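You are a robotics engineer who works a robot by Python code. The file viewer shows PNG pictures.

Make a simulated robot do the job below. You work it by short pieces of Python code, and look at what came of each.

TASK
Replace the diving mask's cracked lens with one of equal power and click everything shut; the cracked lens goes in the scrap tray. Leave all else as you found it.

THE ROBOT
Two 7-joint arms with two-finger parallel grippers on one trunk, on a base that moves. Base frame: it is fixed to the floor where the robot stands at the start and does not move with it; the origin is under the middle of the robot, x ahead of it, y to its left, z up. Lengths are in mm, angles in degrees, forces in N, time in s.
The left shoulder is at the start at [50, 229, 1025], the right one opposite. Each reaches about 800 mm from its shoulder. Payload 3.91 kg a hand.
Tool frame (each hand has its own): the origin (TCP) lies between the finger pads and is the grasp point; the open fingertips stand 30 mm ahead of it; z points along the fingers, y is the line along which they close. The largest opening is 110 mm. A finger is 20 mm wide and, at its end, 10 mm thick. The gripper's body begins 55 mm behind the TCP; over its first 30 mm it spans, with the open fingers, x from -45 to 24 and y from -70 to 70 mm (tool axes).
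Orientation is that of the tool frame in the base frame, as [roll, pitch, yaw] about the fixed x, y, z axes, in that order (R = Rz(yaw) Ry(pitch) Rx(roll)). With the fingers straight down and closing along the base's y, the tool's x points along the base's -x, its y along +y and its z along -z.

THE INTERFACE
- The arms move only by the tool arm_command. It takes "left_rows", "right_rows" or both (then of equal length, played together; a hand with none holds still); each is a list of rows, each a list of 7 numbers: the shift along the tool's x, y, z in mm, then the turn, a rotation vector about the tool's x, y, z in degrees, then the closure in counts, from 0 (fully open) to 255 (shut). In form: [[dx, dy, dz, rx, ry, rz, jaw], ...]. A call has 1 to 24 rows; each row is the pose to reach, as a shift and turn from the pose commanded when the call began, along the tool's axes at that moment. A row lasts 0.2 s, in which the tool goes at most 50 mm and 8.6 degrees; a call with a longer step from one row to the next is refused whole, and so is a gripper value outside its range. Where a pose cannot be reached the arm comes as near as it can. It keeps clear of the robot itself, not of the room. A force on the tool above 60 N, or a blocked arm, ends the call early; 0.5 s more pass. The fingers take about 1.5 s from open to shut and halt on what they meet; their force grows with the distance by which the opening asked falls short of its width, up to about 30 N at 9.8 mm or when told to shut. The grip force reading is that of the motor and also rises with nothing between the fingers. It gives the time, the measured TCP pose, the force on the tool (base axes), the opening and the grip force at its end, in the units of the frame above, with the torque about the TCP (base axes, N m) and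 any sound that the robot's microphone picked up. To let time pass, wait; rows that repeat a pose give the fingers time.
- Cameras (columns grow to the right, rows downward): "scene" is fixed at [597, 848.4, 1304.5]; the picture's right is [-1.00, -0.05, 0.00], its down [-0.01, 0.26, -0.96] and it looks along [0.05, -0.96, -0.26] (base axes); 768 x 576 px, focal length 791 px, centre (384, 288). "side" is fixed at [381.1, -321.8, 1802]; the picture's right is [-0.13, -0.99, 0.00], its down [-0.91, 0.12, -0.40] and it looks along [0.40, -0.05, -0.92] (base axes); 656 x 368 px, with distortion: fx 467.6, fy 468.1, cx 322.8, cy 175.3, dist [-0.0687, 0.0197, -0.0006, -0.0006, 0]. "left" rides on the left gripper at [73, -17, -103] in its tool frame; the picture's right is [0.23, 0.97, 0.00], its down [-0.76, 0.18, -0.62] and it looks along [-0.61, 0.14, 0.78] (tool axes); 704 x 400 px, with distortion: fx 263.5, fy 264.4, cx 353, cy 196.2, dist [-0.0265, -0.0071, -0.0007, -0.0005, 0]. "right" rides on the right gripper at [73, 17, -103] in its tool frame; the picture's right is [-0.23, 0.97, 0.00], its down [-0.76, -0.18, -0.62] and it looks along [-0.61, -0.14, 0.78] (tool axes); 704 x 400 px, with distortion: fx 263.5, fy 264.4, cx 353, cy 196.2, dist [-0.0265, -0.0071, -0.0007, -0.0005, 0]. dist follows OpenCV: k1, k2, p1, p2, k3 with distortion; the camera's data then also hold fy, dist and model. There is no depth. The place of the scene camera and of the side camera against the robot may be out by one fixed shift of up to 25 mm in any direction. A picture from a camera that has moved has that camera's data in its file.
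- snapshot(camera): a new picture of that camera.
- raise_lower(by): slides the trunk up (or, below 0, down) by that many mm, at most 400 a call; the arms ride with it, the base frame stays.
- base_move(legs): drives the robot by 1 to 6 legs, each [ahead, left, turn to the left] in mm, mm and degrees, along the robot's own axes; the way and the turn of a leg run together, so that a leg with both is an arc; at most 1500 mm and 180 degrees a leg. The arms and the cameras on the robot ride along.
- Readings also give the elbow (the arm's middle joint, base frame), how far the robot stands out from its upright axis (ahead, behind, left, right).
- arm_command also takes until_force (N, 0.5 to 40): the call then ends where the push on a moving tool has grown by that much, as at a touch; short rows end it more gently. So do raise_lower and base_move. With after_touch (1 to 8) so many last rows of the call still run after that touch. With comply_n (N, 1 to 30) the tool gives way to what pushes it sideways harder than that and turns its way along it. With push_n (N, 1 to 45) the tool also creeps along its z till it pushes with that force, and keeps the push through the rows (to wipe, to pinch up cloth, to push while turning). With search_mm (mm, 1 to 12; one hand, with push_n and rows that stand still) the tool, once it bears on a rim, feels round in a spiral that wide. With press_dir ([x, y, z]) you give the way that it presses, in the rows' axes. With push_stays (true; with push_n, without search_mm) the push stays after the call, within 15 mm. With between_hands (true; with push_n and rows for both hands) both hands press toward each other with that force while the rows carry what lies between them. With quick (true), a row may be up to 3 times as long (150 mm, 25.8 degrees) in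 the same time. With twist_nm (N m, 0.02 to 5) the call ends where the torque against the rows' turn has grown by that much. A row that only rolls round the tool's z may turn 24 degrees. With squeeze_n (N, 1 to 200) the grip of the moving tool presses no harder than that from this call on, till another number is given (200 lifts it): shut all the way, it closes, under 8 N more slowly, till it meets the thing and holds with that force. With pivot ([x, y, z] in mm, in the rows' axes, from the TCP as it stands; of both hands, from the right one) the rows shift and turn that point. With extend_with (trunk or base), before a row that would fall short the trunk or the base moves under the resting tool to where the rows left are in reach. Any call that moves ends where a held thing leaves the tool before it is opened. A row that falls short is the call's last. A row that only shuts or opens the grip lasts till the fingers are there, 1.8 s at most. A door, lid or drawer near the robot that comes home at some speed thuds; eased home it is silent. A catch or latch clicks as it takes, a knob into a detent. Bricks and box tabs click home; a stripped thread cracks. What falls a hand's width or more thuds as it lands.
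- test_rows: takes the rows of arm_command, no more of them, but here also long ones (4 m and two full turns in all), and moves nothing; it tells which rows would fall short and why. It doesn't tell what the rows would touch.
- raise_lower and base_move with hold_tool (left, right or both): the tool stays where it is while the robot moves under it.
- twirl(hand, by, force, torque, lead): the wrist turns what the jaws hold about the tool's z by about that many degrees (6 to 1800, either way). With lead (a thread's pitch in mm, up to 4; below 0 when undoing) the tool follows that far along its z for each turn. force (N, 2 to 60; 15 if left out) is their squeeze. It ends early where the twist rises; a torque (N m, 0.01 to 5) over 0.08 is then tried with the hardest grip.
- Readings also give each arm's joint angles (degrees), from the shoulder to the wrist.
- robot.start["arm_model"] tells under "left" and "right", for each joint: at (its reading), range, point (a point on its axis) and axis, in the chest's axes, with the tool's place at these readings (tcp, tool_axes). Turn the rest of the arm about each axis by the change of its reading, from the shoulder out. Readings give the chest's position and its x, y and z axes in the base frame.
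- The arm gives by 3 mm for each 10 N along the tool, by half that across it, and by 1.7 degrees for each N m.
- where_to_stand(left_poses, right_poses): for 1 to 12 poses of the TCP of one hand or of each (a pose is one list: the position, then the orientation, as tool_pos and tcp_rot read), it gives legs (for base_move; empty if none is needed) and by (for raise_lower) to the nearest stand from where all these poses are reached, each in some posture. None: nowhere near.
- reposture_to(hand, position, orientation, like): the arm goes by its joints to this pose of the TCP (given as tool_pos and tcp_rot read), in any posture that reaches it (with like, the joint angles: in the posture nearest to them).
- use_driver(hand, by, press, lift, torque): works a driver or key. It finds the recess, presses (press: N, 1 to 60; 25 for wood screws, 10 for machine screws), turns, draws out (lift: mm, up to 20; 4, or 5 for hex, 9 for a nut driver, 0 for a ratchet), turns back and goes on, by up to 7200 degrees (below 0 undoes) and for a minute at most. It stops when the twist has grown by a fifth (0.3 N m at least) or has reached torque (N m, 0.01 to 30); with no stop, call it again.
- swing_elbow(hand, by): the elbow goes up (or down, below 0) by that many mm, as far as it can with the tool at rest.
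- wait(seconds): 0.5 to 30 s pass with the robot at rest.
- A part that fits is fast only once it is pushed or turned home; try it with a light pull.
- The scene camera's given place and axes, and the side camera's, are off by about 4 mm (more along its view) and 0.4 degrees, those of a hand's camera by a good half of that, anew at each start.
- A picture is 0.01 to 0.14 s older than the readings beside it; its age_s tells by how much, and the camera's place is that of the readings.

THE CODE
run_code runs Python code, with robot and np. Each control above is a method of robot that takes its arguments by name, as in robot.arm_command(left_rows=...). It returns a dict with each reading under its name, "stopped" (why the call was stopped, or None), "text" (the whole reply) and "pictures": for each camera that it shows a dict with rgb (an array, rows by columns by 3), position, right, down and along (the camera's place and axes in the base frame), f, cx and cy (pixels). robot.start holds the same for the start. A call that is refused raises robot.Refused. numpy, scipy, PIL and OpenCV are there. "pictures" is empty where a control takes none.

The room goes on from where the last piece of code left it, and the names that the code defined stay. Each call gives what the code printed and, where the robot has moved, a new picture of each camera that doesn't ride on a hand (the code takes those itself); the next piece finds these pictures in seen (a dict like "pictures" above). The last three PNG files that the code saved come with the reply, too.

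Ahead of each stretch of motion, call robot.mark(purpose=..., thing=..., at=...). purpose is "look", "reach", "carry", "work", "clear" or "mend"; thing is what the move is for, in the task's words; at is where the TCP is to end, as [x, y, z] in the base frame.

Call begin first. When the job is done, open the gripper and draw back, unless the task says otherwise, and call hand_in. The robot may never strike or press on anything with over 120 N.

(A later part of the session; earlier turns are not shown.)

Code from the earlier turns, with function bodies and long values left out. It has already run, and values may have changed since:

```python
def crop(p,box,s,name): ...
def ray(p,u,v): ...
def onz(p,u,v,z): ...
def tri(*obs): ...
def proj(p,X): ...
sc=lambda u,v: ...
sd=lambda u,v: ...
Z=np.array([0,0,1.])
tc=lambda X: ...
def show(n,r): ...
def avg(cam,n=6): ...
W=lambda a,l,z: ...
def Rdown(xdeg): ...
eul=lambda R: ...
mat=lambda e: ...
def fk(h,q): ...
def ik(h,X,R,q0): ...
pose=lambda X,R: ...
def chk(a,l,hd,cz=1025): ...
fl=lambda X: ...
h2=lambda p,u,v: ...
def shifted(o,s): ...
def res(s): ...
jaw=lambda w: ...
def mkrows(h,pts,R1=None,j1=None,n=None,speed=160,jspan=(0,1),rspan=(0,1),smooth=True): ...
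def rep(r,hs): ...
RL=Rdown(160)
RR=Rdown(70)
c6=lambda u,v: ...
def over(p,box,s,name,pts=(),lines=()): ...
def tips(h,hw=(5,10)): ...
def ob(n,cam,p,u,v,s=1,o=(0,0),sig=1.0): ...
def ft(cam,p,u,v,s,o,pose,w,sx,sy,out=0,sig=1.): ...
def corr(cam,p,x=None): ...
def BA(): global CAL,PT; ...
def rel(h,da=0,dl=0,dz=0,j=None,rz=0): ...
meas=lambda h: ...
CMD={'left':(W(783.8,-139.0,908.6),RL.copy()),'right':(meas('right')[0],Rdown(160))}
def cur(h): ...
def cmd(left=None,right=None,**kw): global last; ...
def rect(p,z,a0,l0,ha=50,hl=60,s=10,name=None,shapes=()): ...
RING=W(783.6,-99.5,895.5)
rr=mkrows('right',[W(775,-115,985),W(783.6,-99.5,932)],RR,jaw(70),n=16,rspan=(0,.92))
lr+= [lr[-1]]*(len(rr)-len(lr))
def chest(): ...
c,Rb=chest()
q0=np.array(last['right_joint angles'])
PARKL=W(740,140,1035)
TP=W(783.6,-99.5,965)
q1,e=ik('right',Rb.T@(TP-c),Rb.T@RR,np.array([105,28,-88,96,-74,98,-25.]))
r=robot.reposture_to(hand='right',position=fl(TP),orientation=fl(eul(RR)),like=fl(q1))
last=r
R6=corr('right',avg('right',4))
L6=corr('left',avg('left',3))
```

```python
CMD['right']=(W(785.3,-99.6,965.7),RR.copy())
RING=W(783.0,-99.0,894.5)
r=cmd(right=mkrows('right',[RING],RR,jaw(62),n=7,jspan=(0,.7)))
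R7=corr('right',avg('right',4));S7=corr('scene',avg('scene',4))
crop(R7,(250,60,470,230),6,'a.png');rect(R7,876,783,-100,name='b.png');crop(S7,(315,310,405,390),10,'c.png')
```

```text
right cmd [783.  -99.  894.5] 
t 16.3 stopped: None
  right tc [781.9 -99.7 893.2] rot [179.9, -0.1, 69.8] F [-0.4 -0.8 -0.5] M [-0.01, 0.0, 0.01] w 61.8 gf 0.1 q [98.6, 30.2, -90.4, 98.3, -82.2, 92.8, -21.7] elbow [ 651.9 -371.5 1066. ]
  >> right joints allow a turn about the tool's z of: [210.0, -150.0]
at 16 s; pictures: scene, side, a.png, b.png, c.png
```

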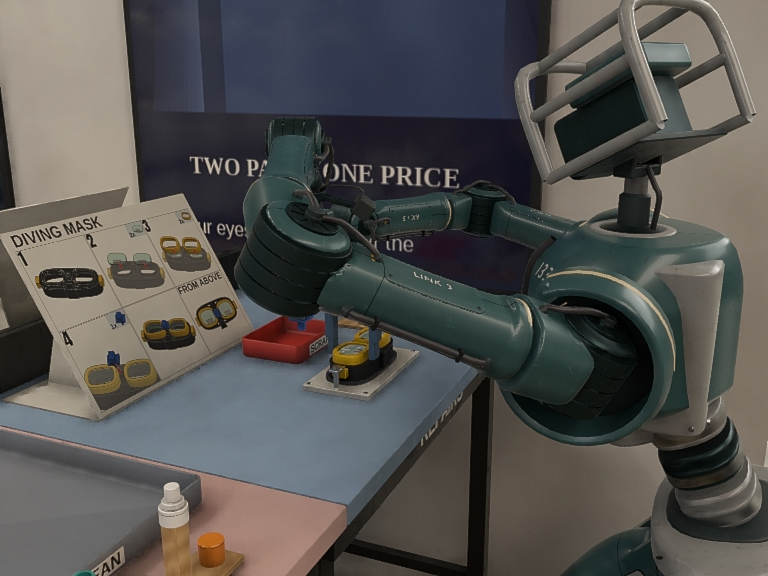

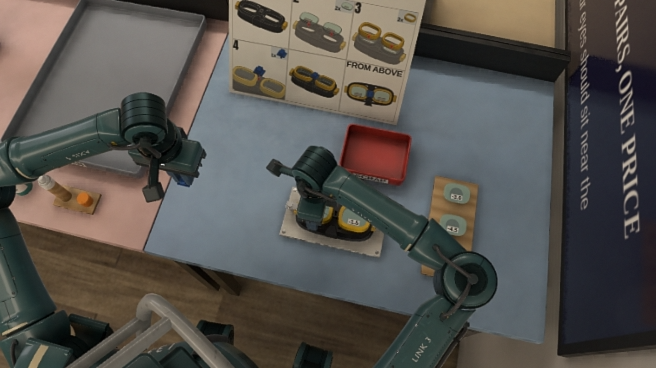

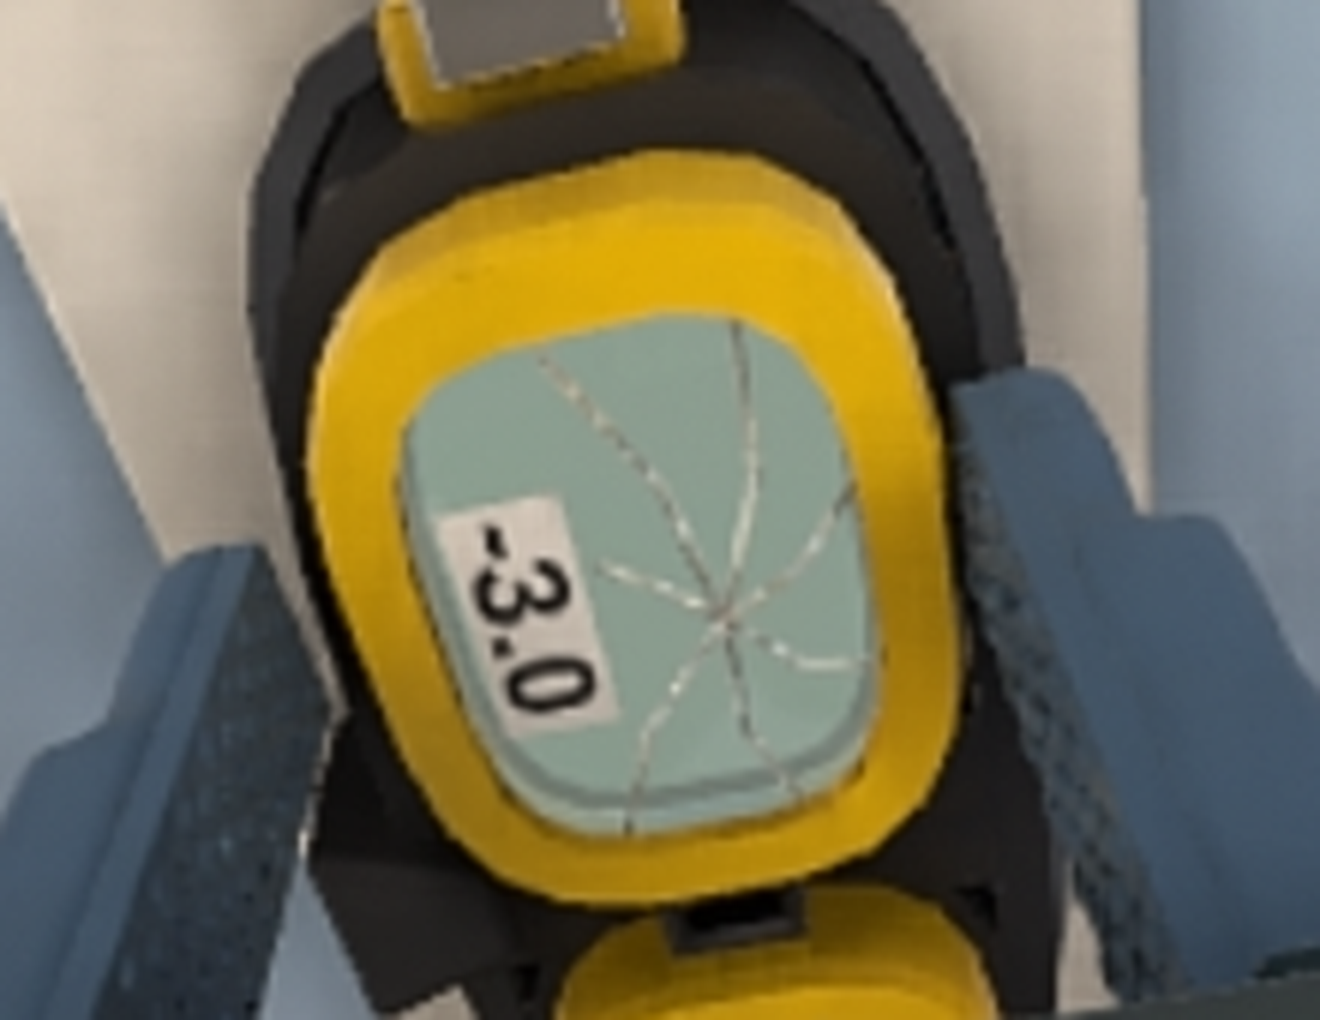

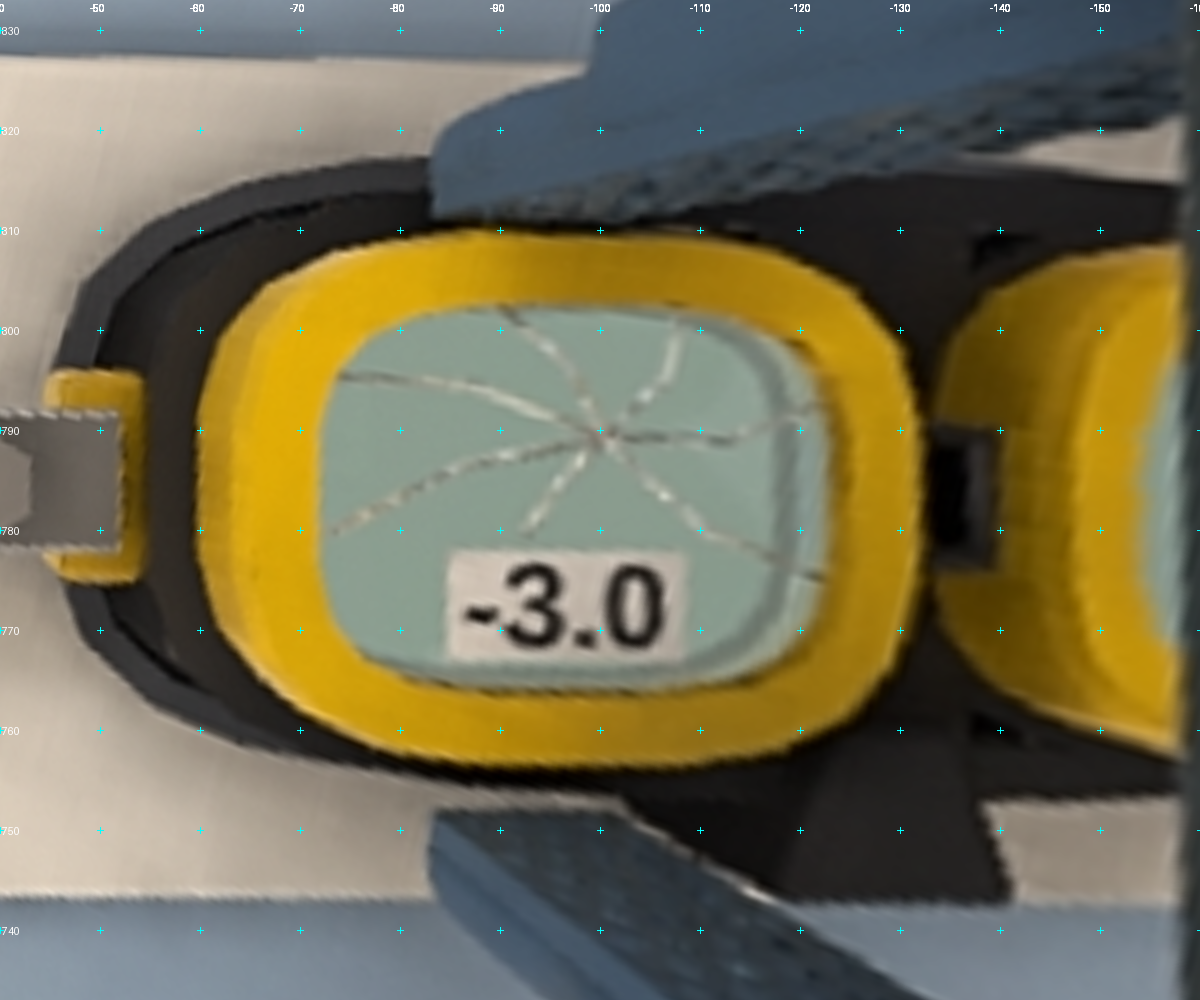

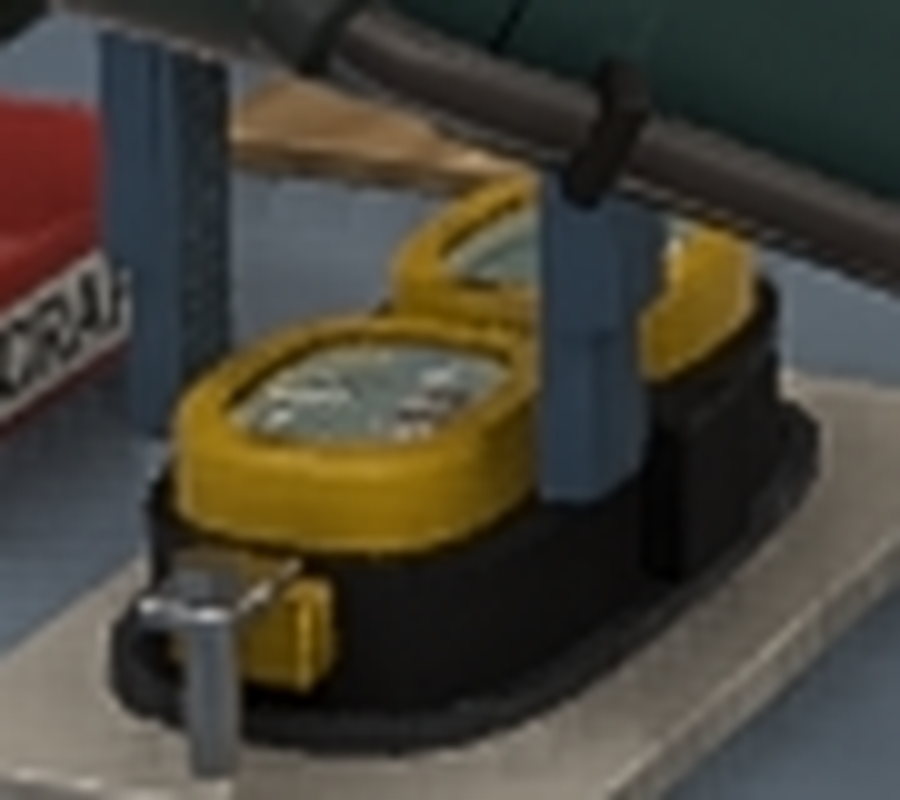

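```python
CMD['right']=(W(781.9,-99.7,893.5),RR.copy())
r=cmd(right=[rel('right',1.2,1,.3,jaw(57)),rel('right',1.2,1,.3,255),rel('right',1.2,1,.3,255)])
RING=cur('right')[0].copy();RINGm=meas('right')
R8=corr('right',avg('right',4));rect(R8,876,783,-100,name='a.png')
F=tc(np.array(r['right_wrist_force']))
if 48<r['right_grip_width']<55 and np.abs(F).max()<7:
    robot.mark(purpose='work',thing="ring over the cracked lens",at=fl(RING+30*Z))
    r=cmd(right=[rel('right',0,0,z) for z in (2,4.5,7,10,13,17,21,25.5,30)],until_force=38)
    R9=corr('right',avg('right',4));S9=corr('scene',avg('scene',4))
    crop(R9,(250,30,470,230),5,'b.png');crop(S9,(315,310,405,390),10,'c.png')
```

```text
right cmd [783.1 -98.7 893.8] 
t 17.2 stopped: None
  right tc [784.4 -99.1 894.1] rot [179.8, 0.0, 69.7] F [ 2.1 -2.9 -0.3] M [0.12, -0.2, 0.08] w 52.8 gf 29.9 q [98.6, 29.9, -90.4, 97.6, -82.3, 92.9, -21.8] elbow [ 652.6 -369.5 1065.4]
  >> left_mean force: [-0.53, 0.29, 0.15]
  >> right_mean force: [2.37, -3.76, 0.25]
  >> right joints allow a turn about the tool's z of: [210.0, -150.0]
right cmd [783.1 -98.7 923.8] 
t 19.8 stopped: None
  right tc [783.3 -97.2 924.3] rot [-180.0, 0.3, 69.8] F [ 0.4 -0.2 -0.4] M [0.0, -0.04, 0.0] w 52.8 gf 30.0 q [101.3, 29.1, -88.5, 96.0, -79.4, 96.2, -22.2] elbow [ 651.9 -363.6 1081.9]
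  >> right joints allow a turn about the tool's z of: [200.0, -150.0]
  >> heard: pop
at 20 s; pictures: scene, side, a.png, b.png, c.png
```

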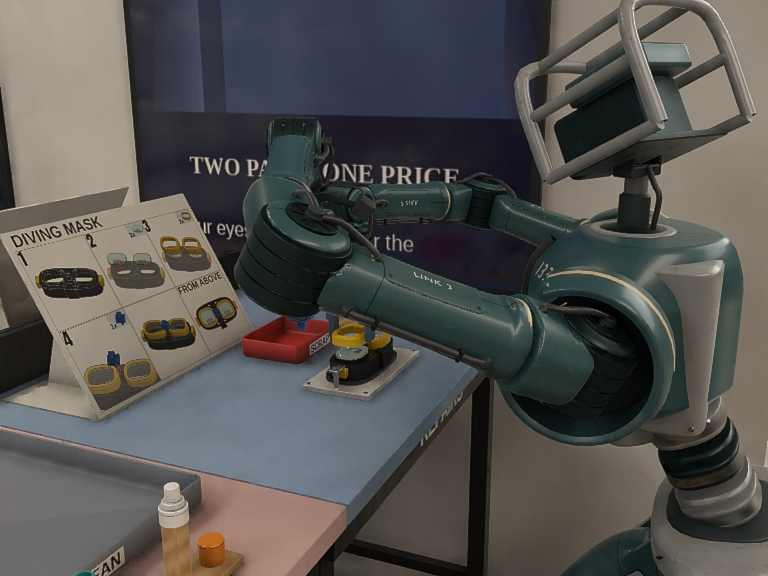

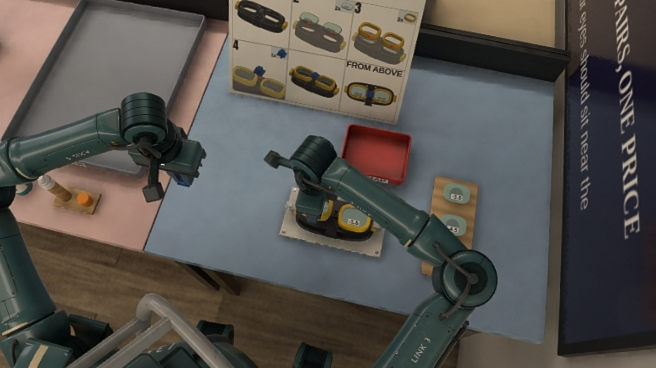

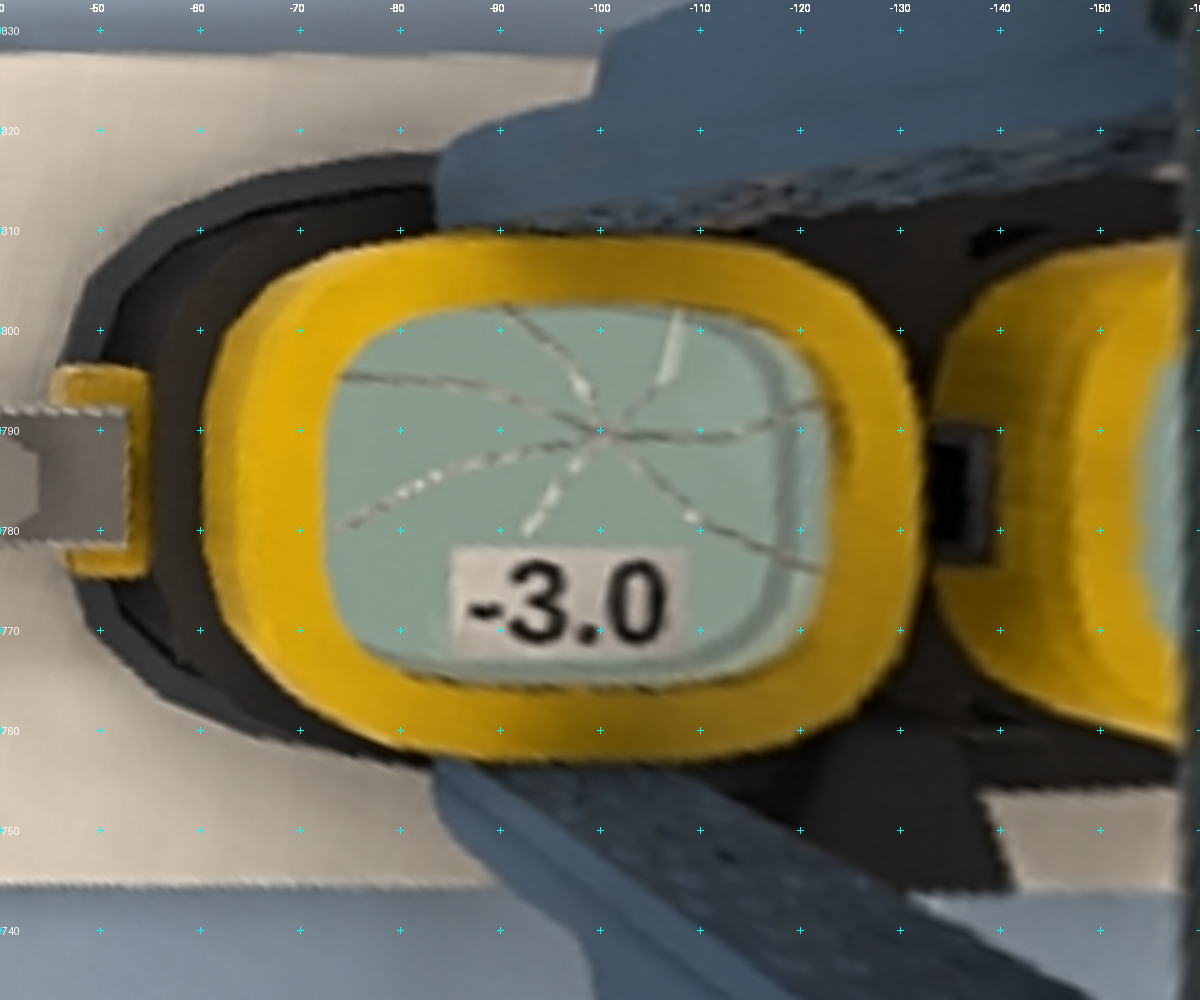

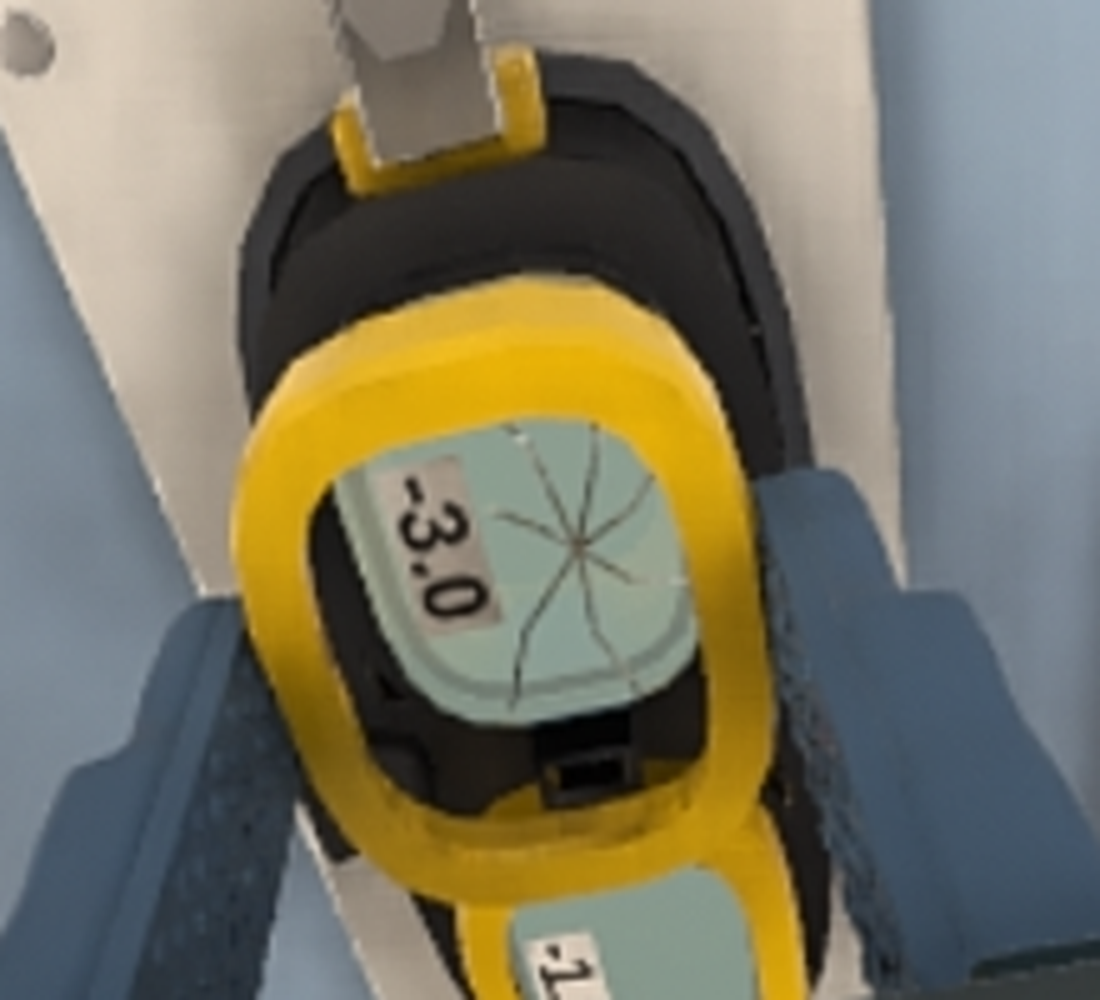

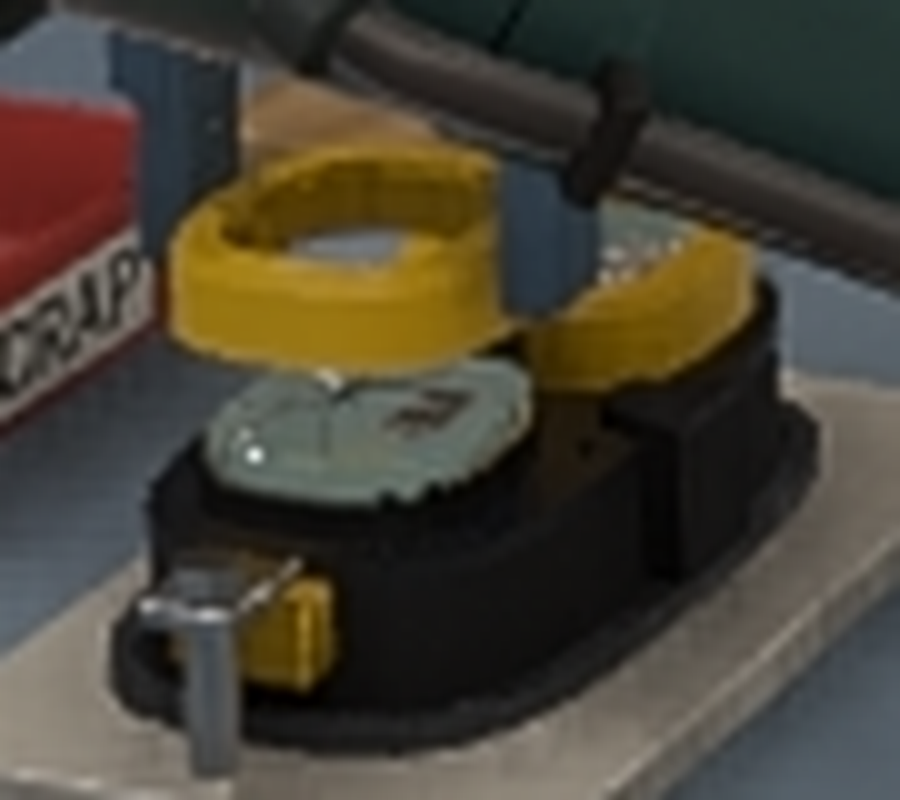

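```python
PARKR=W(895,-60,854.5)
robot.mark(purpose='carry',thing="ring",at=fl(PARKR))
rows=mkrows('right',[W(800,-93,932),W(895,-60,925),W(895,-60,863)],RR,n=8)
t=robot.test_rows(right_rows=rows)['text'];print(t);assert 'every row' in t
r=cmd(right=rows)
assert not r['stopped']
r=cmd(right=[rel('right',0,0,-z) for z in (2.5,4.5,6,7.2,8.4,9.6,10.8,12,13.2)],until_force=2.5)
R10=corr('right',avg('right',3));L10=corr('left',avg('left',4));S10=corr('scene',avg('scene',4))
crop(R10,(250,30,470,230),5,'a.png');crop(L10,(0,0,280,230),5,'b.png');crop(S10,(260,320,405,400),9,'c.png')
```

```text
every row is in reach
right cmd [895. -60. 863.] 
t 21.8 stopped: None
  right tc [895.4 -58.1 861.6] rot [179.9, 0.1, 69.8] F [ 0.1 -0.1 -1.3] M [-0.01, -0.02, 0.01] w 52.8 gf 30.3 q [94.1, 11.2, -92.0, 60.5, -86.1, 90.9, -40.6] elbow [ 684.1 -272.7 1047.1]
  >> right joints allow a turn about the tool's z of: [210.0, -130.0]
right cmd [895.  -60.  849.8] (STOPPED: cmd stale)
t 24.0 stopped: stopped in row 8 (right hand): the force on the tool changed by as much as was asked; the commanded pose now lies on the row's line, as far along as the tool got
  right tc [894.1 -57.7 854.3] rot [179.9, 0.0, 69.8] F [ 0.4  0.8 -0.1] M [0.04, 0.01, 0.02] w 52.8 gf 29.6 q [93.4, 11.5, -92.3, 61.1, -86.5, 90.1, -40.3] elbow [ 684.9 -272.9 1041.2]
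  >> right joints allow a turn about the tool's z of: [210.0, -130.0]
  >> stopped in row 8 (right hand): the force on the tool changed by as much as was asked; the commanded pose now lies on the row's line, as far along as the tool got
at 24 s; pictures: scene, side, a.png, b.png, c.png
```

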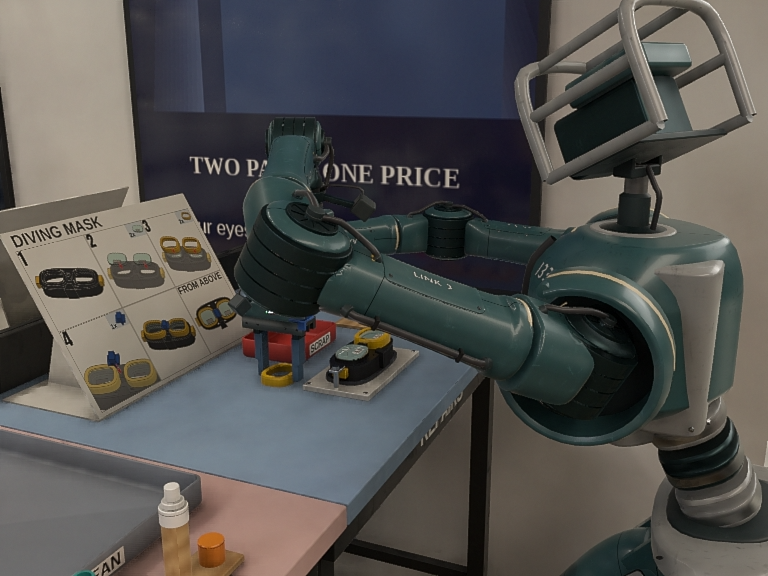

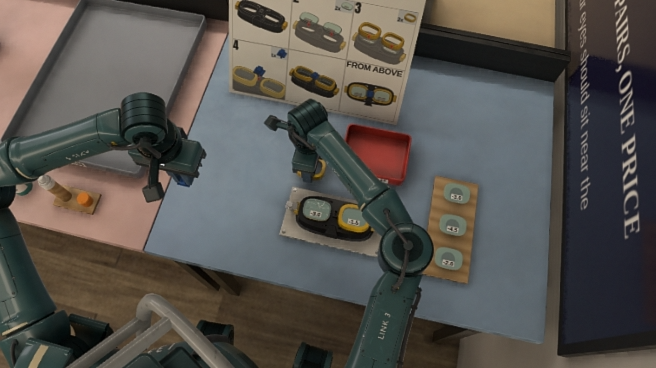

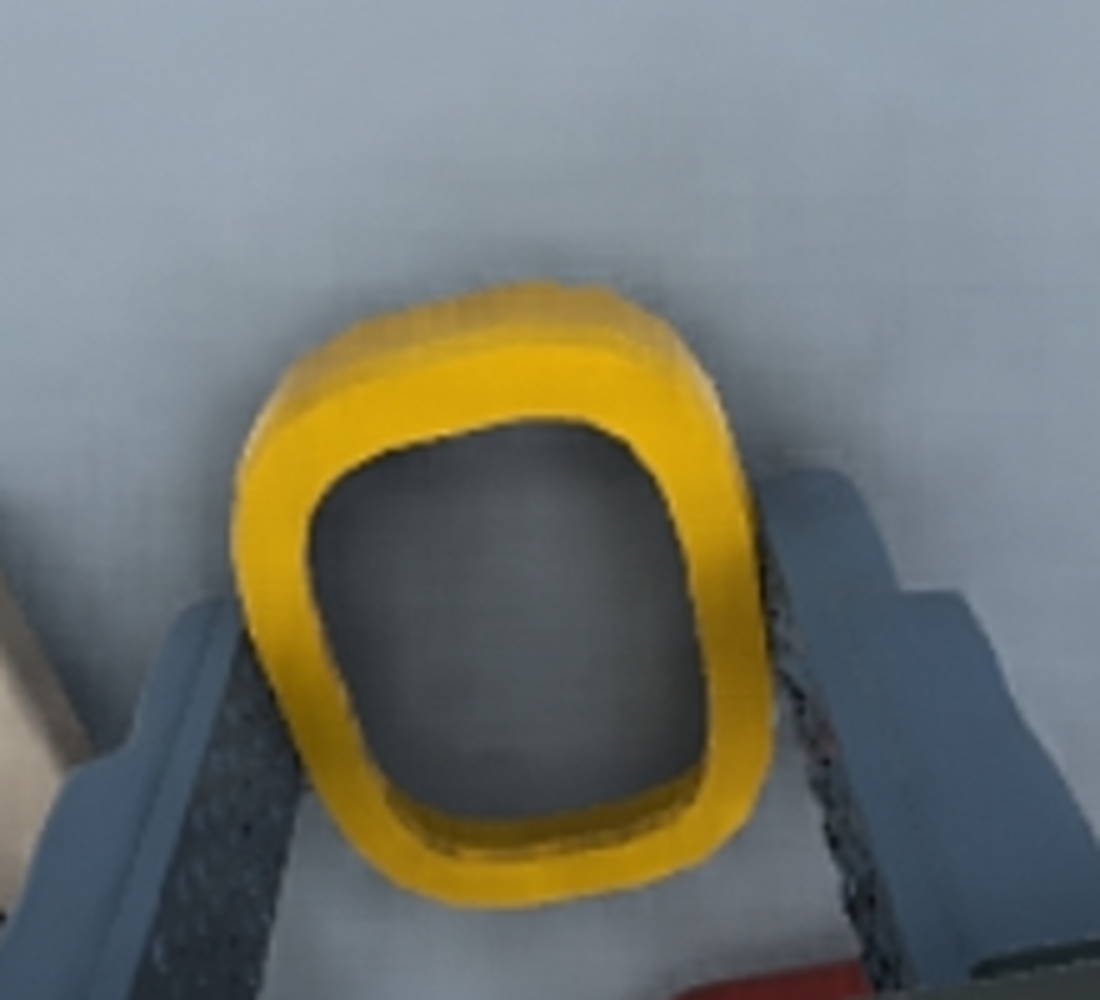

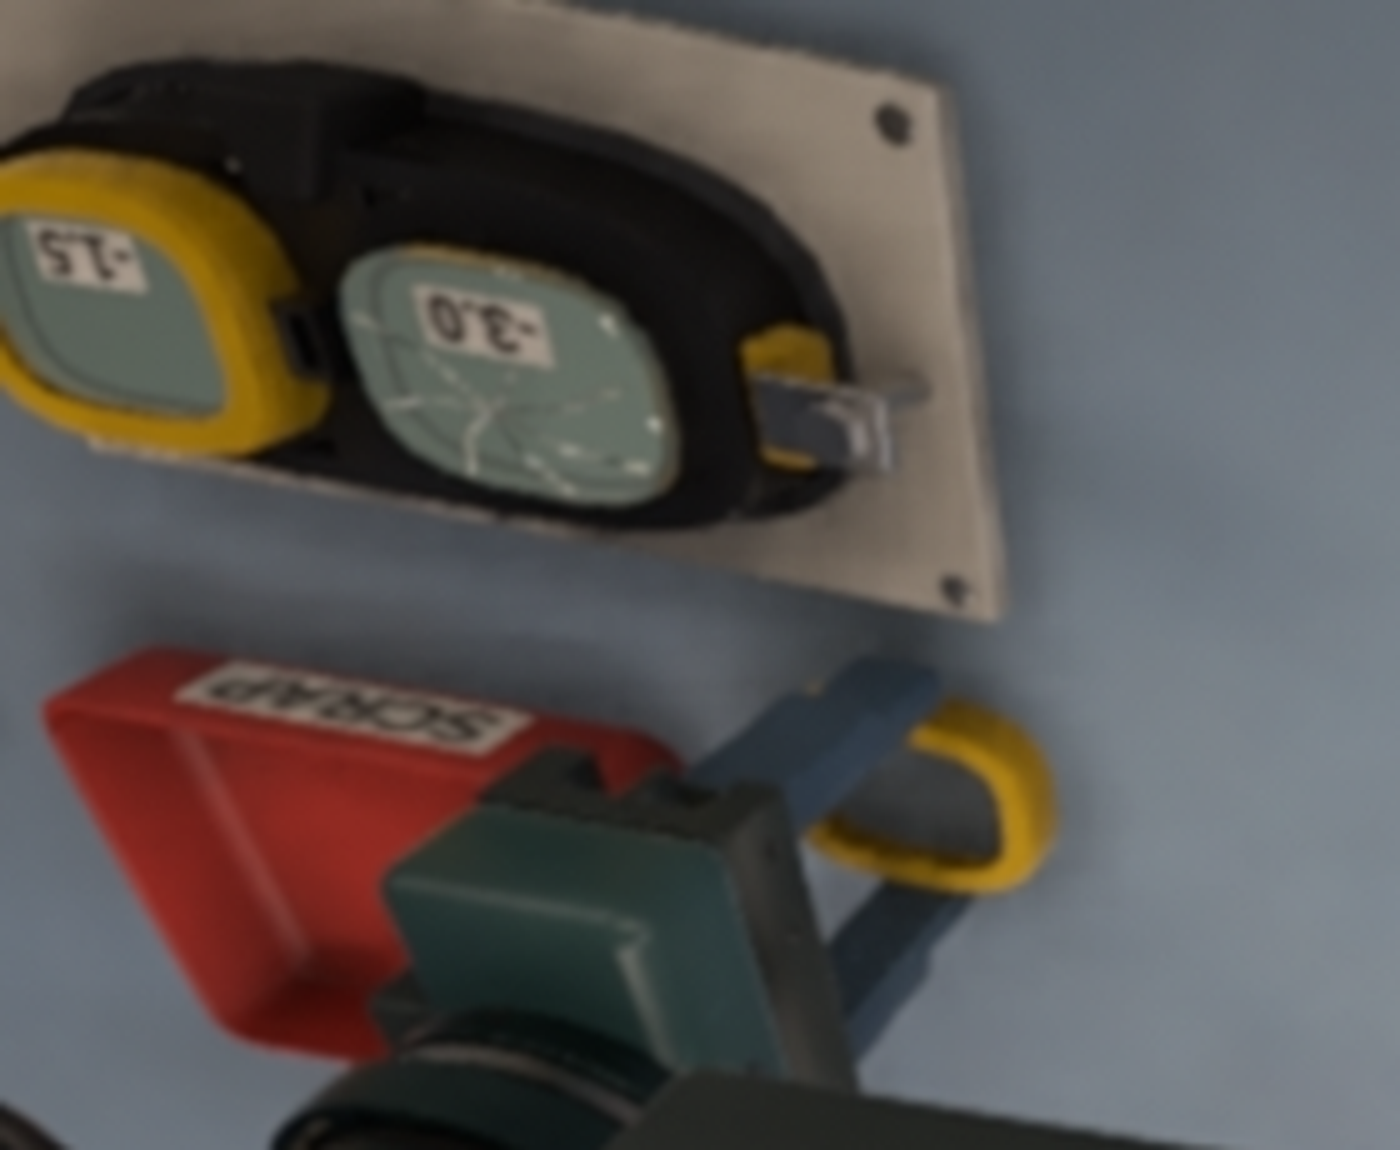

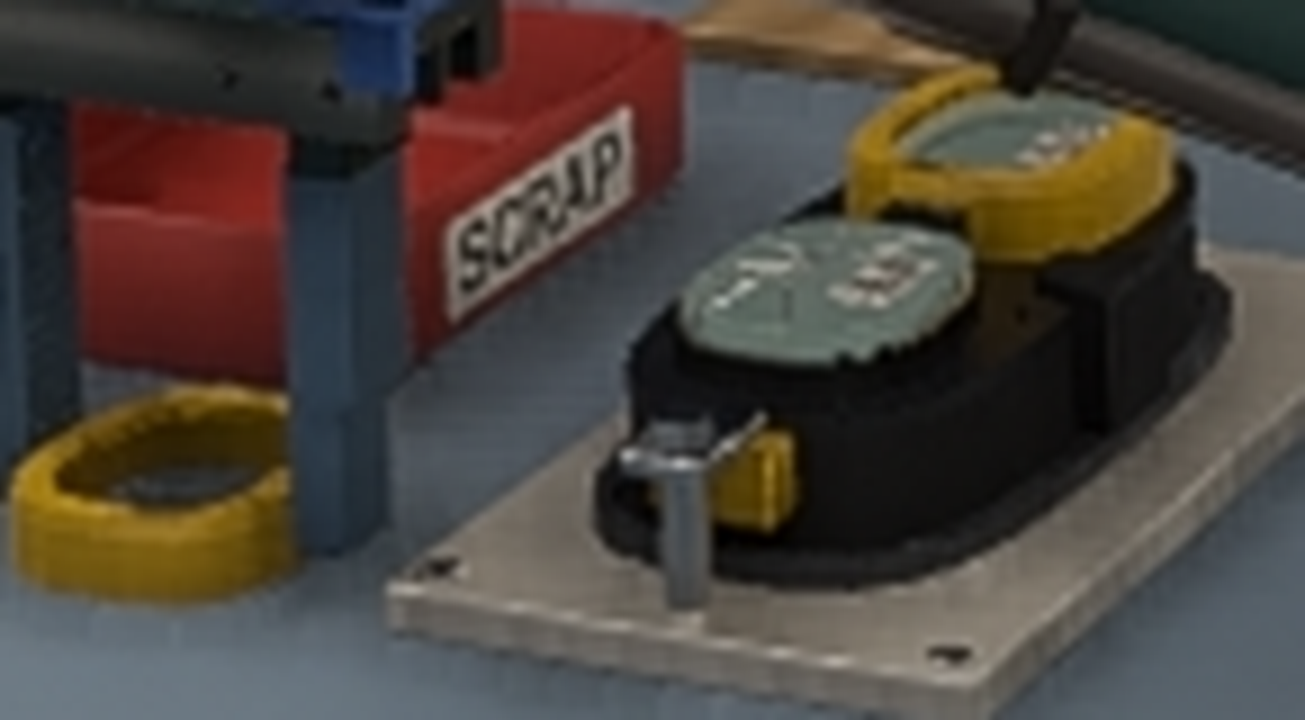

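```python
PARKR=W(895,-60,854.3);CMD['right']=(PARKR.copy(),CMD['right'][1])
robot.mark(purpose='clear',thing="ring",at=fl(PARKR+30*Z))
r=cmd(right=[rel('right',j=round(jaw(62)))])
robot.mark(purpose='reach',thing="cracked lens",at=fl(W(783.5,-99.3,898)))
r=cmd(right=mkrows('right',[W(895,-60,935),W(795,-95,935),W(783.5,-99.3,917)],RR,n=9))
R11=corr('right',avg('right',5));S11=corr('scene',avg('scene',8))
def gam(p,g=.55): return dict(p,rgb=(255*(p['rgb']/255.)**g).astype(np.uint8))
crop(gam(R11),(270,60,450,210),7,'a.png');rect(gam(R11),872,783,-100,name='b.png');crop(gam(S11),(325,330,385,380),18,'c.png')
```

```text
right cmd [895.  -60.  854.3] 
t 25.0 stopped: None
  right tc [894.1 -57.7 854.3] rot [179.9, 0.0, 69.8] F [ 0.  -0.4  0.3] M [0.03, -0.01, -0.02] w 62.0 gf 0.1 q [93.3, 11.5, -92.3, 61.1, -86.5, 90.1, -40.3] elbow [ 684.9 -272.9 1041.2]
  >> left_mean force: [0.11, -0.19, -0.07]
  >> right_mean force: [-0.01, -0.23, 0.09]
  >> right joints allow a turn about the tool's z of: [210.0, -130.0]
right cmd [783.5 -99.3 917. ] 
t 27.3 stopped: None
  right tc [783.3 -97.4 916. ] rot [179.9, 0.1, 69.8] F [-0.6 -0.2 -0.8] M [-0.03, -0.01, 0.0] w 62.0 gf 0.1 q [99.5, 29.4, -87.6, 96.6, -81.1, 96.0, -21.9] elbow [ 651.  -368.2 1074.8]
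  >> right joints allow a turn about the tool's z of: [220.0, -150.0]
at 27 s; pictures: scene, side, a.png, b.png, c.png
```

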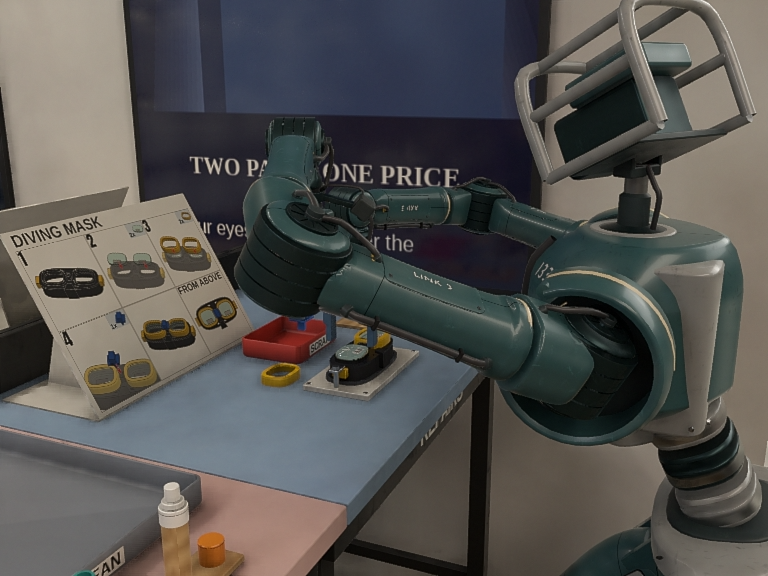

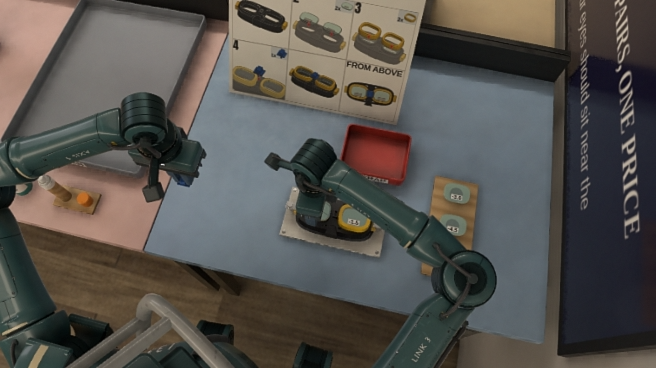

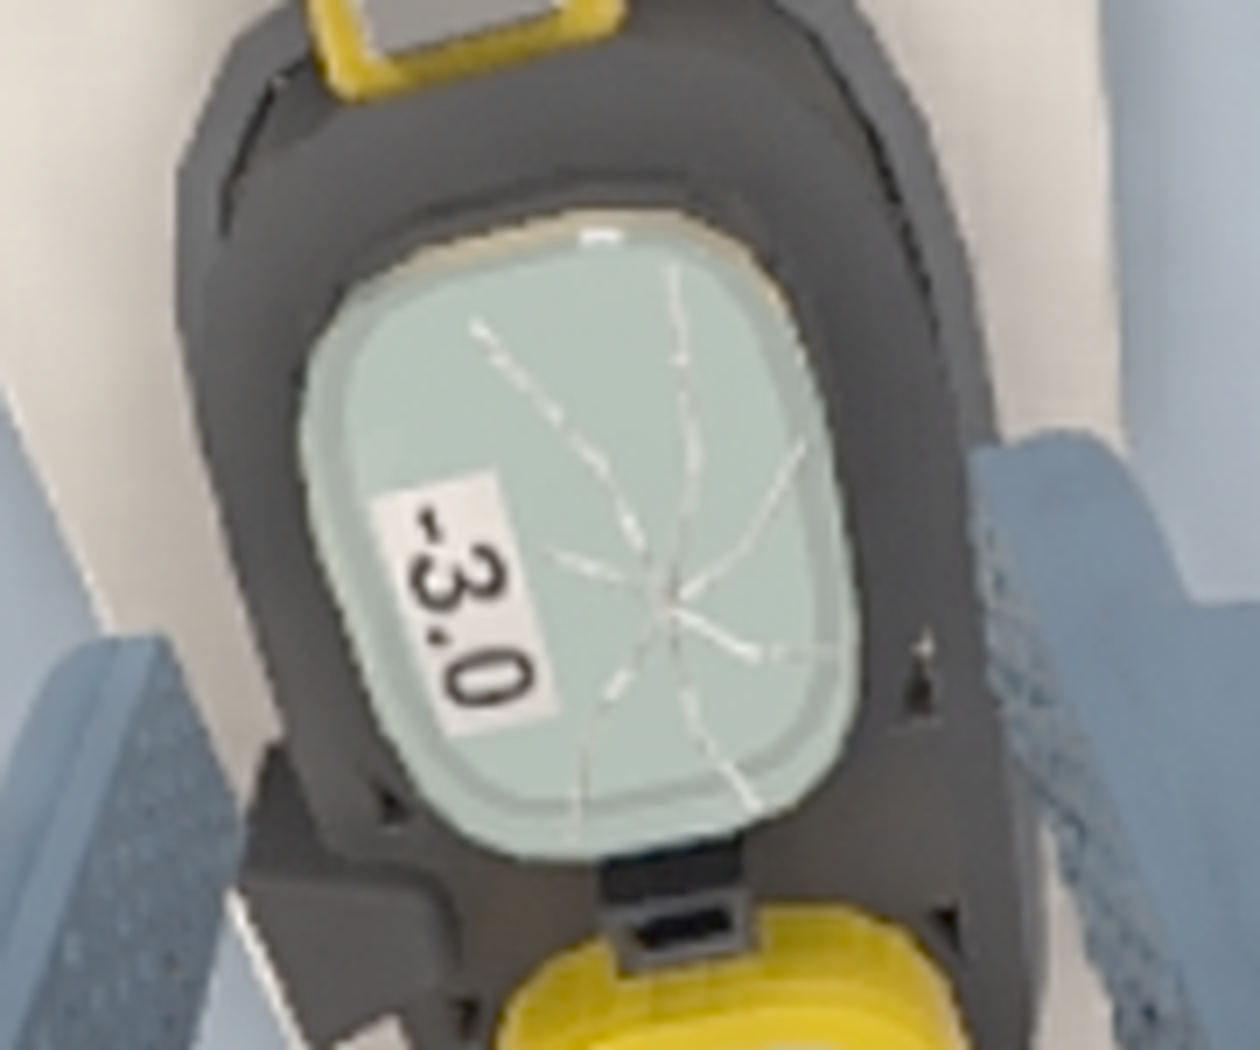

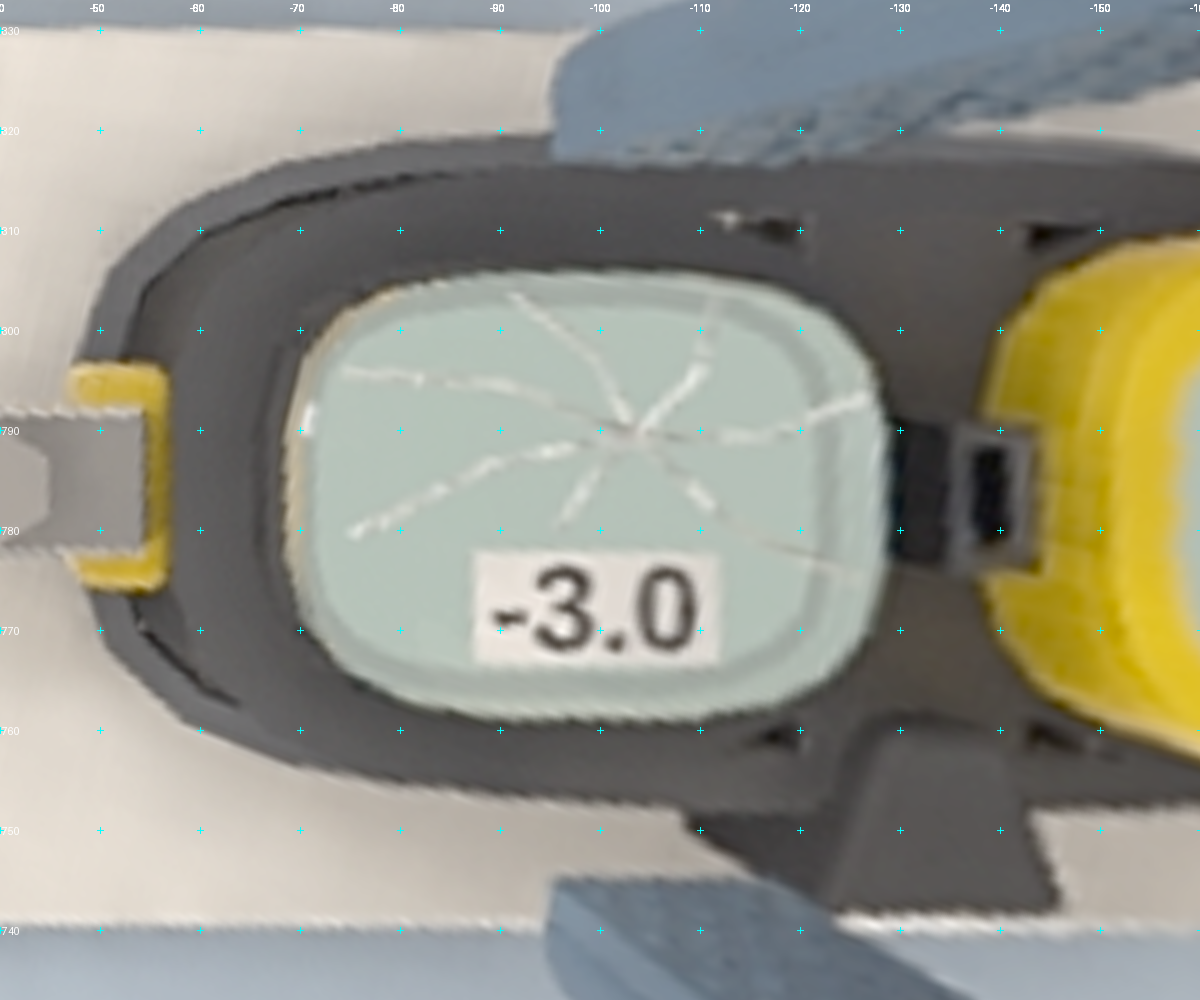

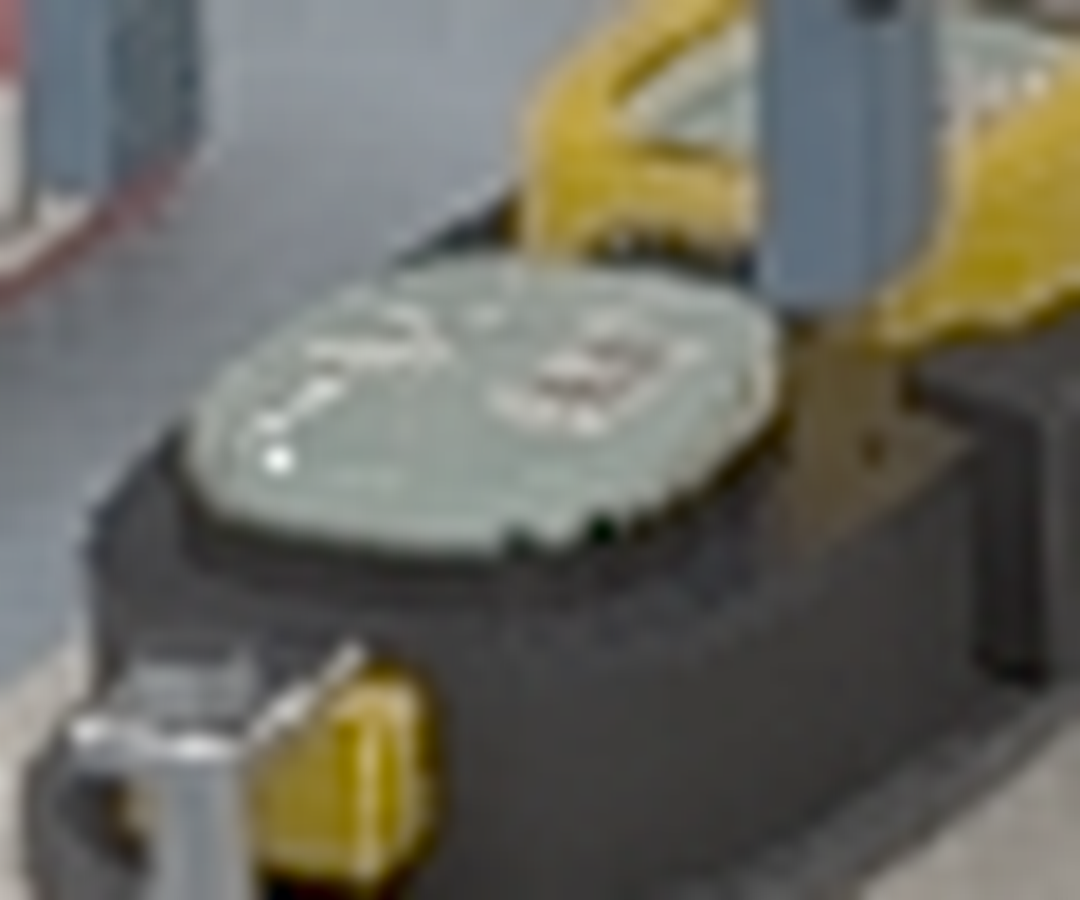

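```python
def sync(h): CMD[h]=(meas(h)[0],CMD[h][1])
sync('right')
r=cmd(right=mkrows('right',[W(783.6,-99.2,897.2)],RR,round(jaw(53)),n=4))
d=np.array([783.5,-99.3,897.2])-tc(meas('right')[0]);print('err',d)
R12=corr('right',avg('right',4));S12=corr('scene',avg('scene',6))
rect(gam(R12),872.5,783,-100,name='b.png');crop(gam(S12),(325,330,385,380),18,'c.png')
```

```text
right cmd [783.6 -99.2 897.2] 
t 28.3 stopped: None
  right tc [ 785.4 -101.3  898.1] rot [179.9, 0.0, 69.8] F [ 0.6  0.2 -0.1] M [0.02, -0.01, -0.01] w 52.7 gf 0.1 q [97.7, 30.2, -88.6, 97.6, -82.8, 94.3, -22.0] elbow [ 650.8 -367.8 1062.1]
  >> right joints allow a turn about the tool's z of: [220.0, -150.0]
err [-1.9  2.  -0.9]
at 28 s; pictures: scene, side, b.png, c.png
```

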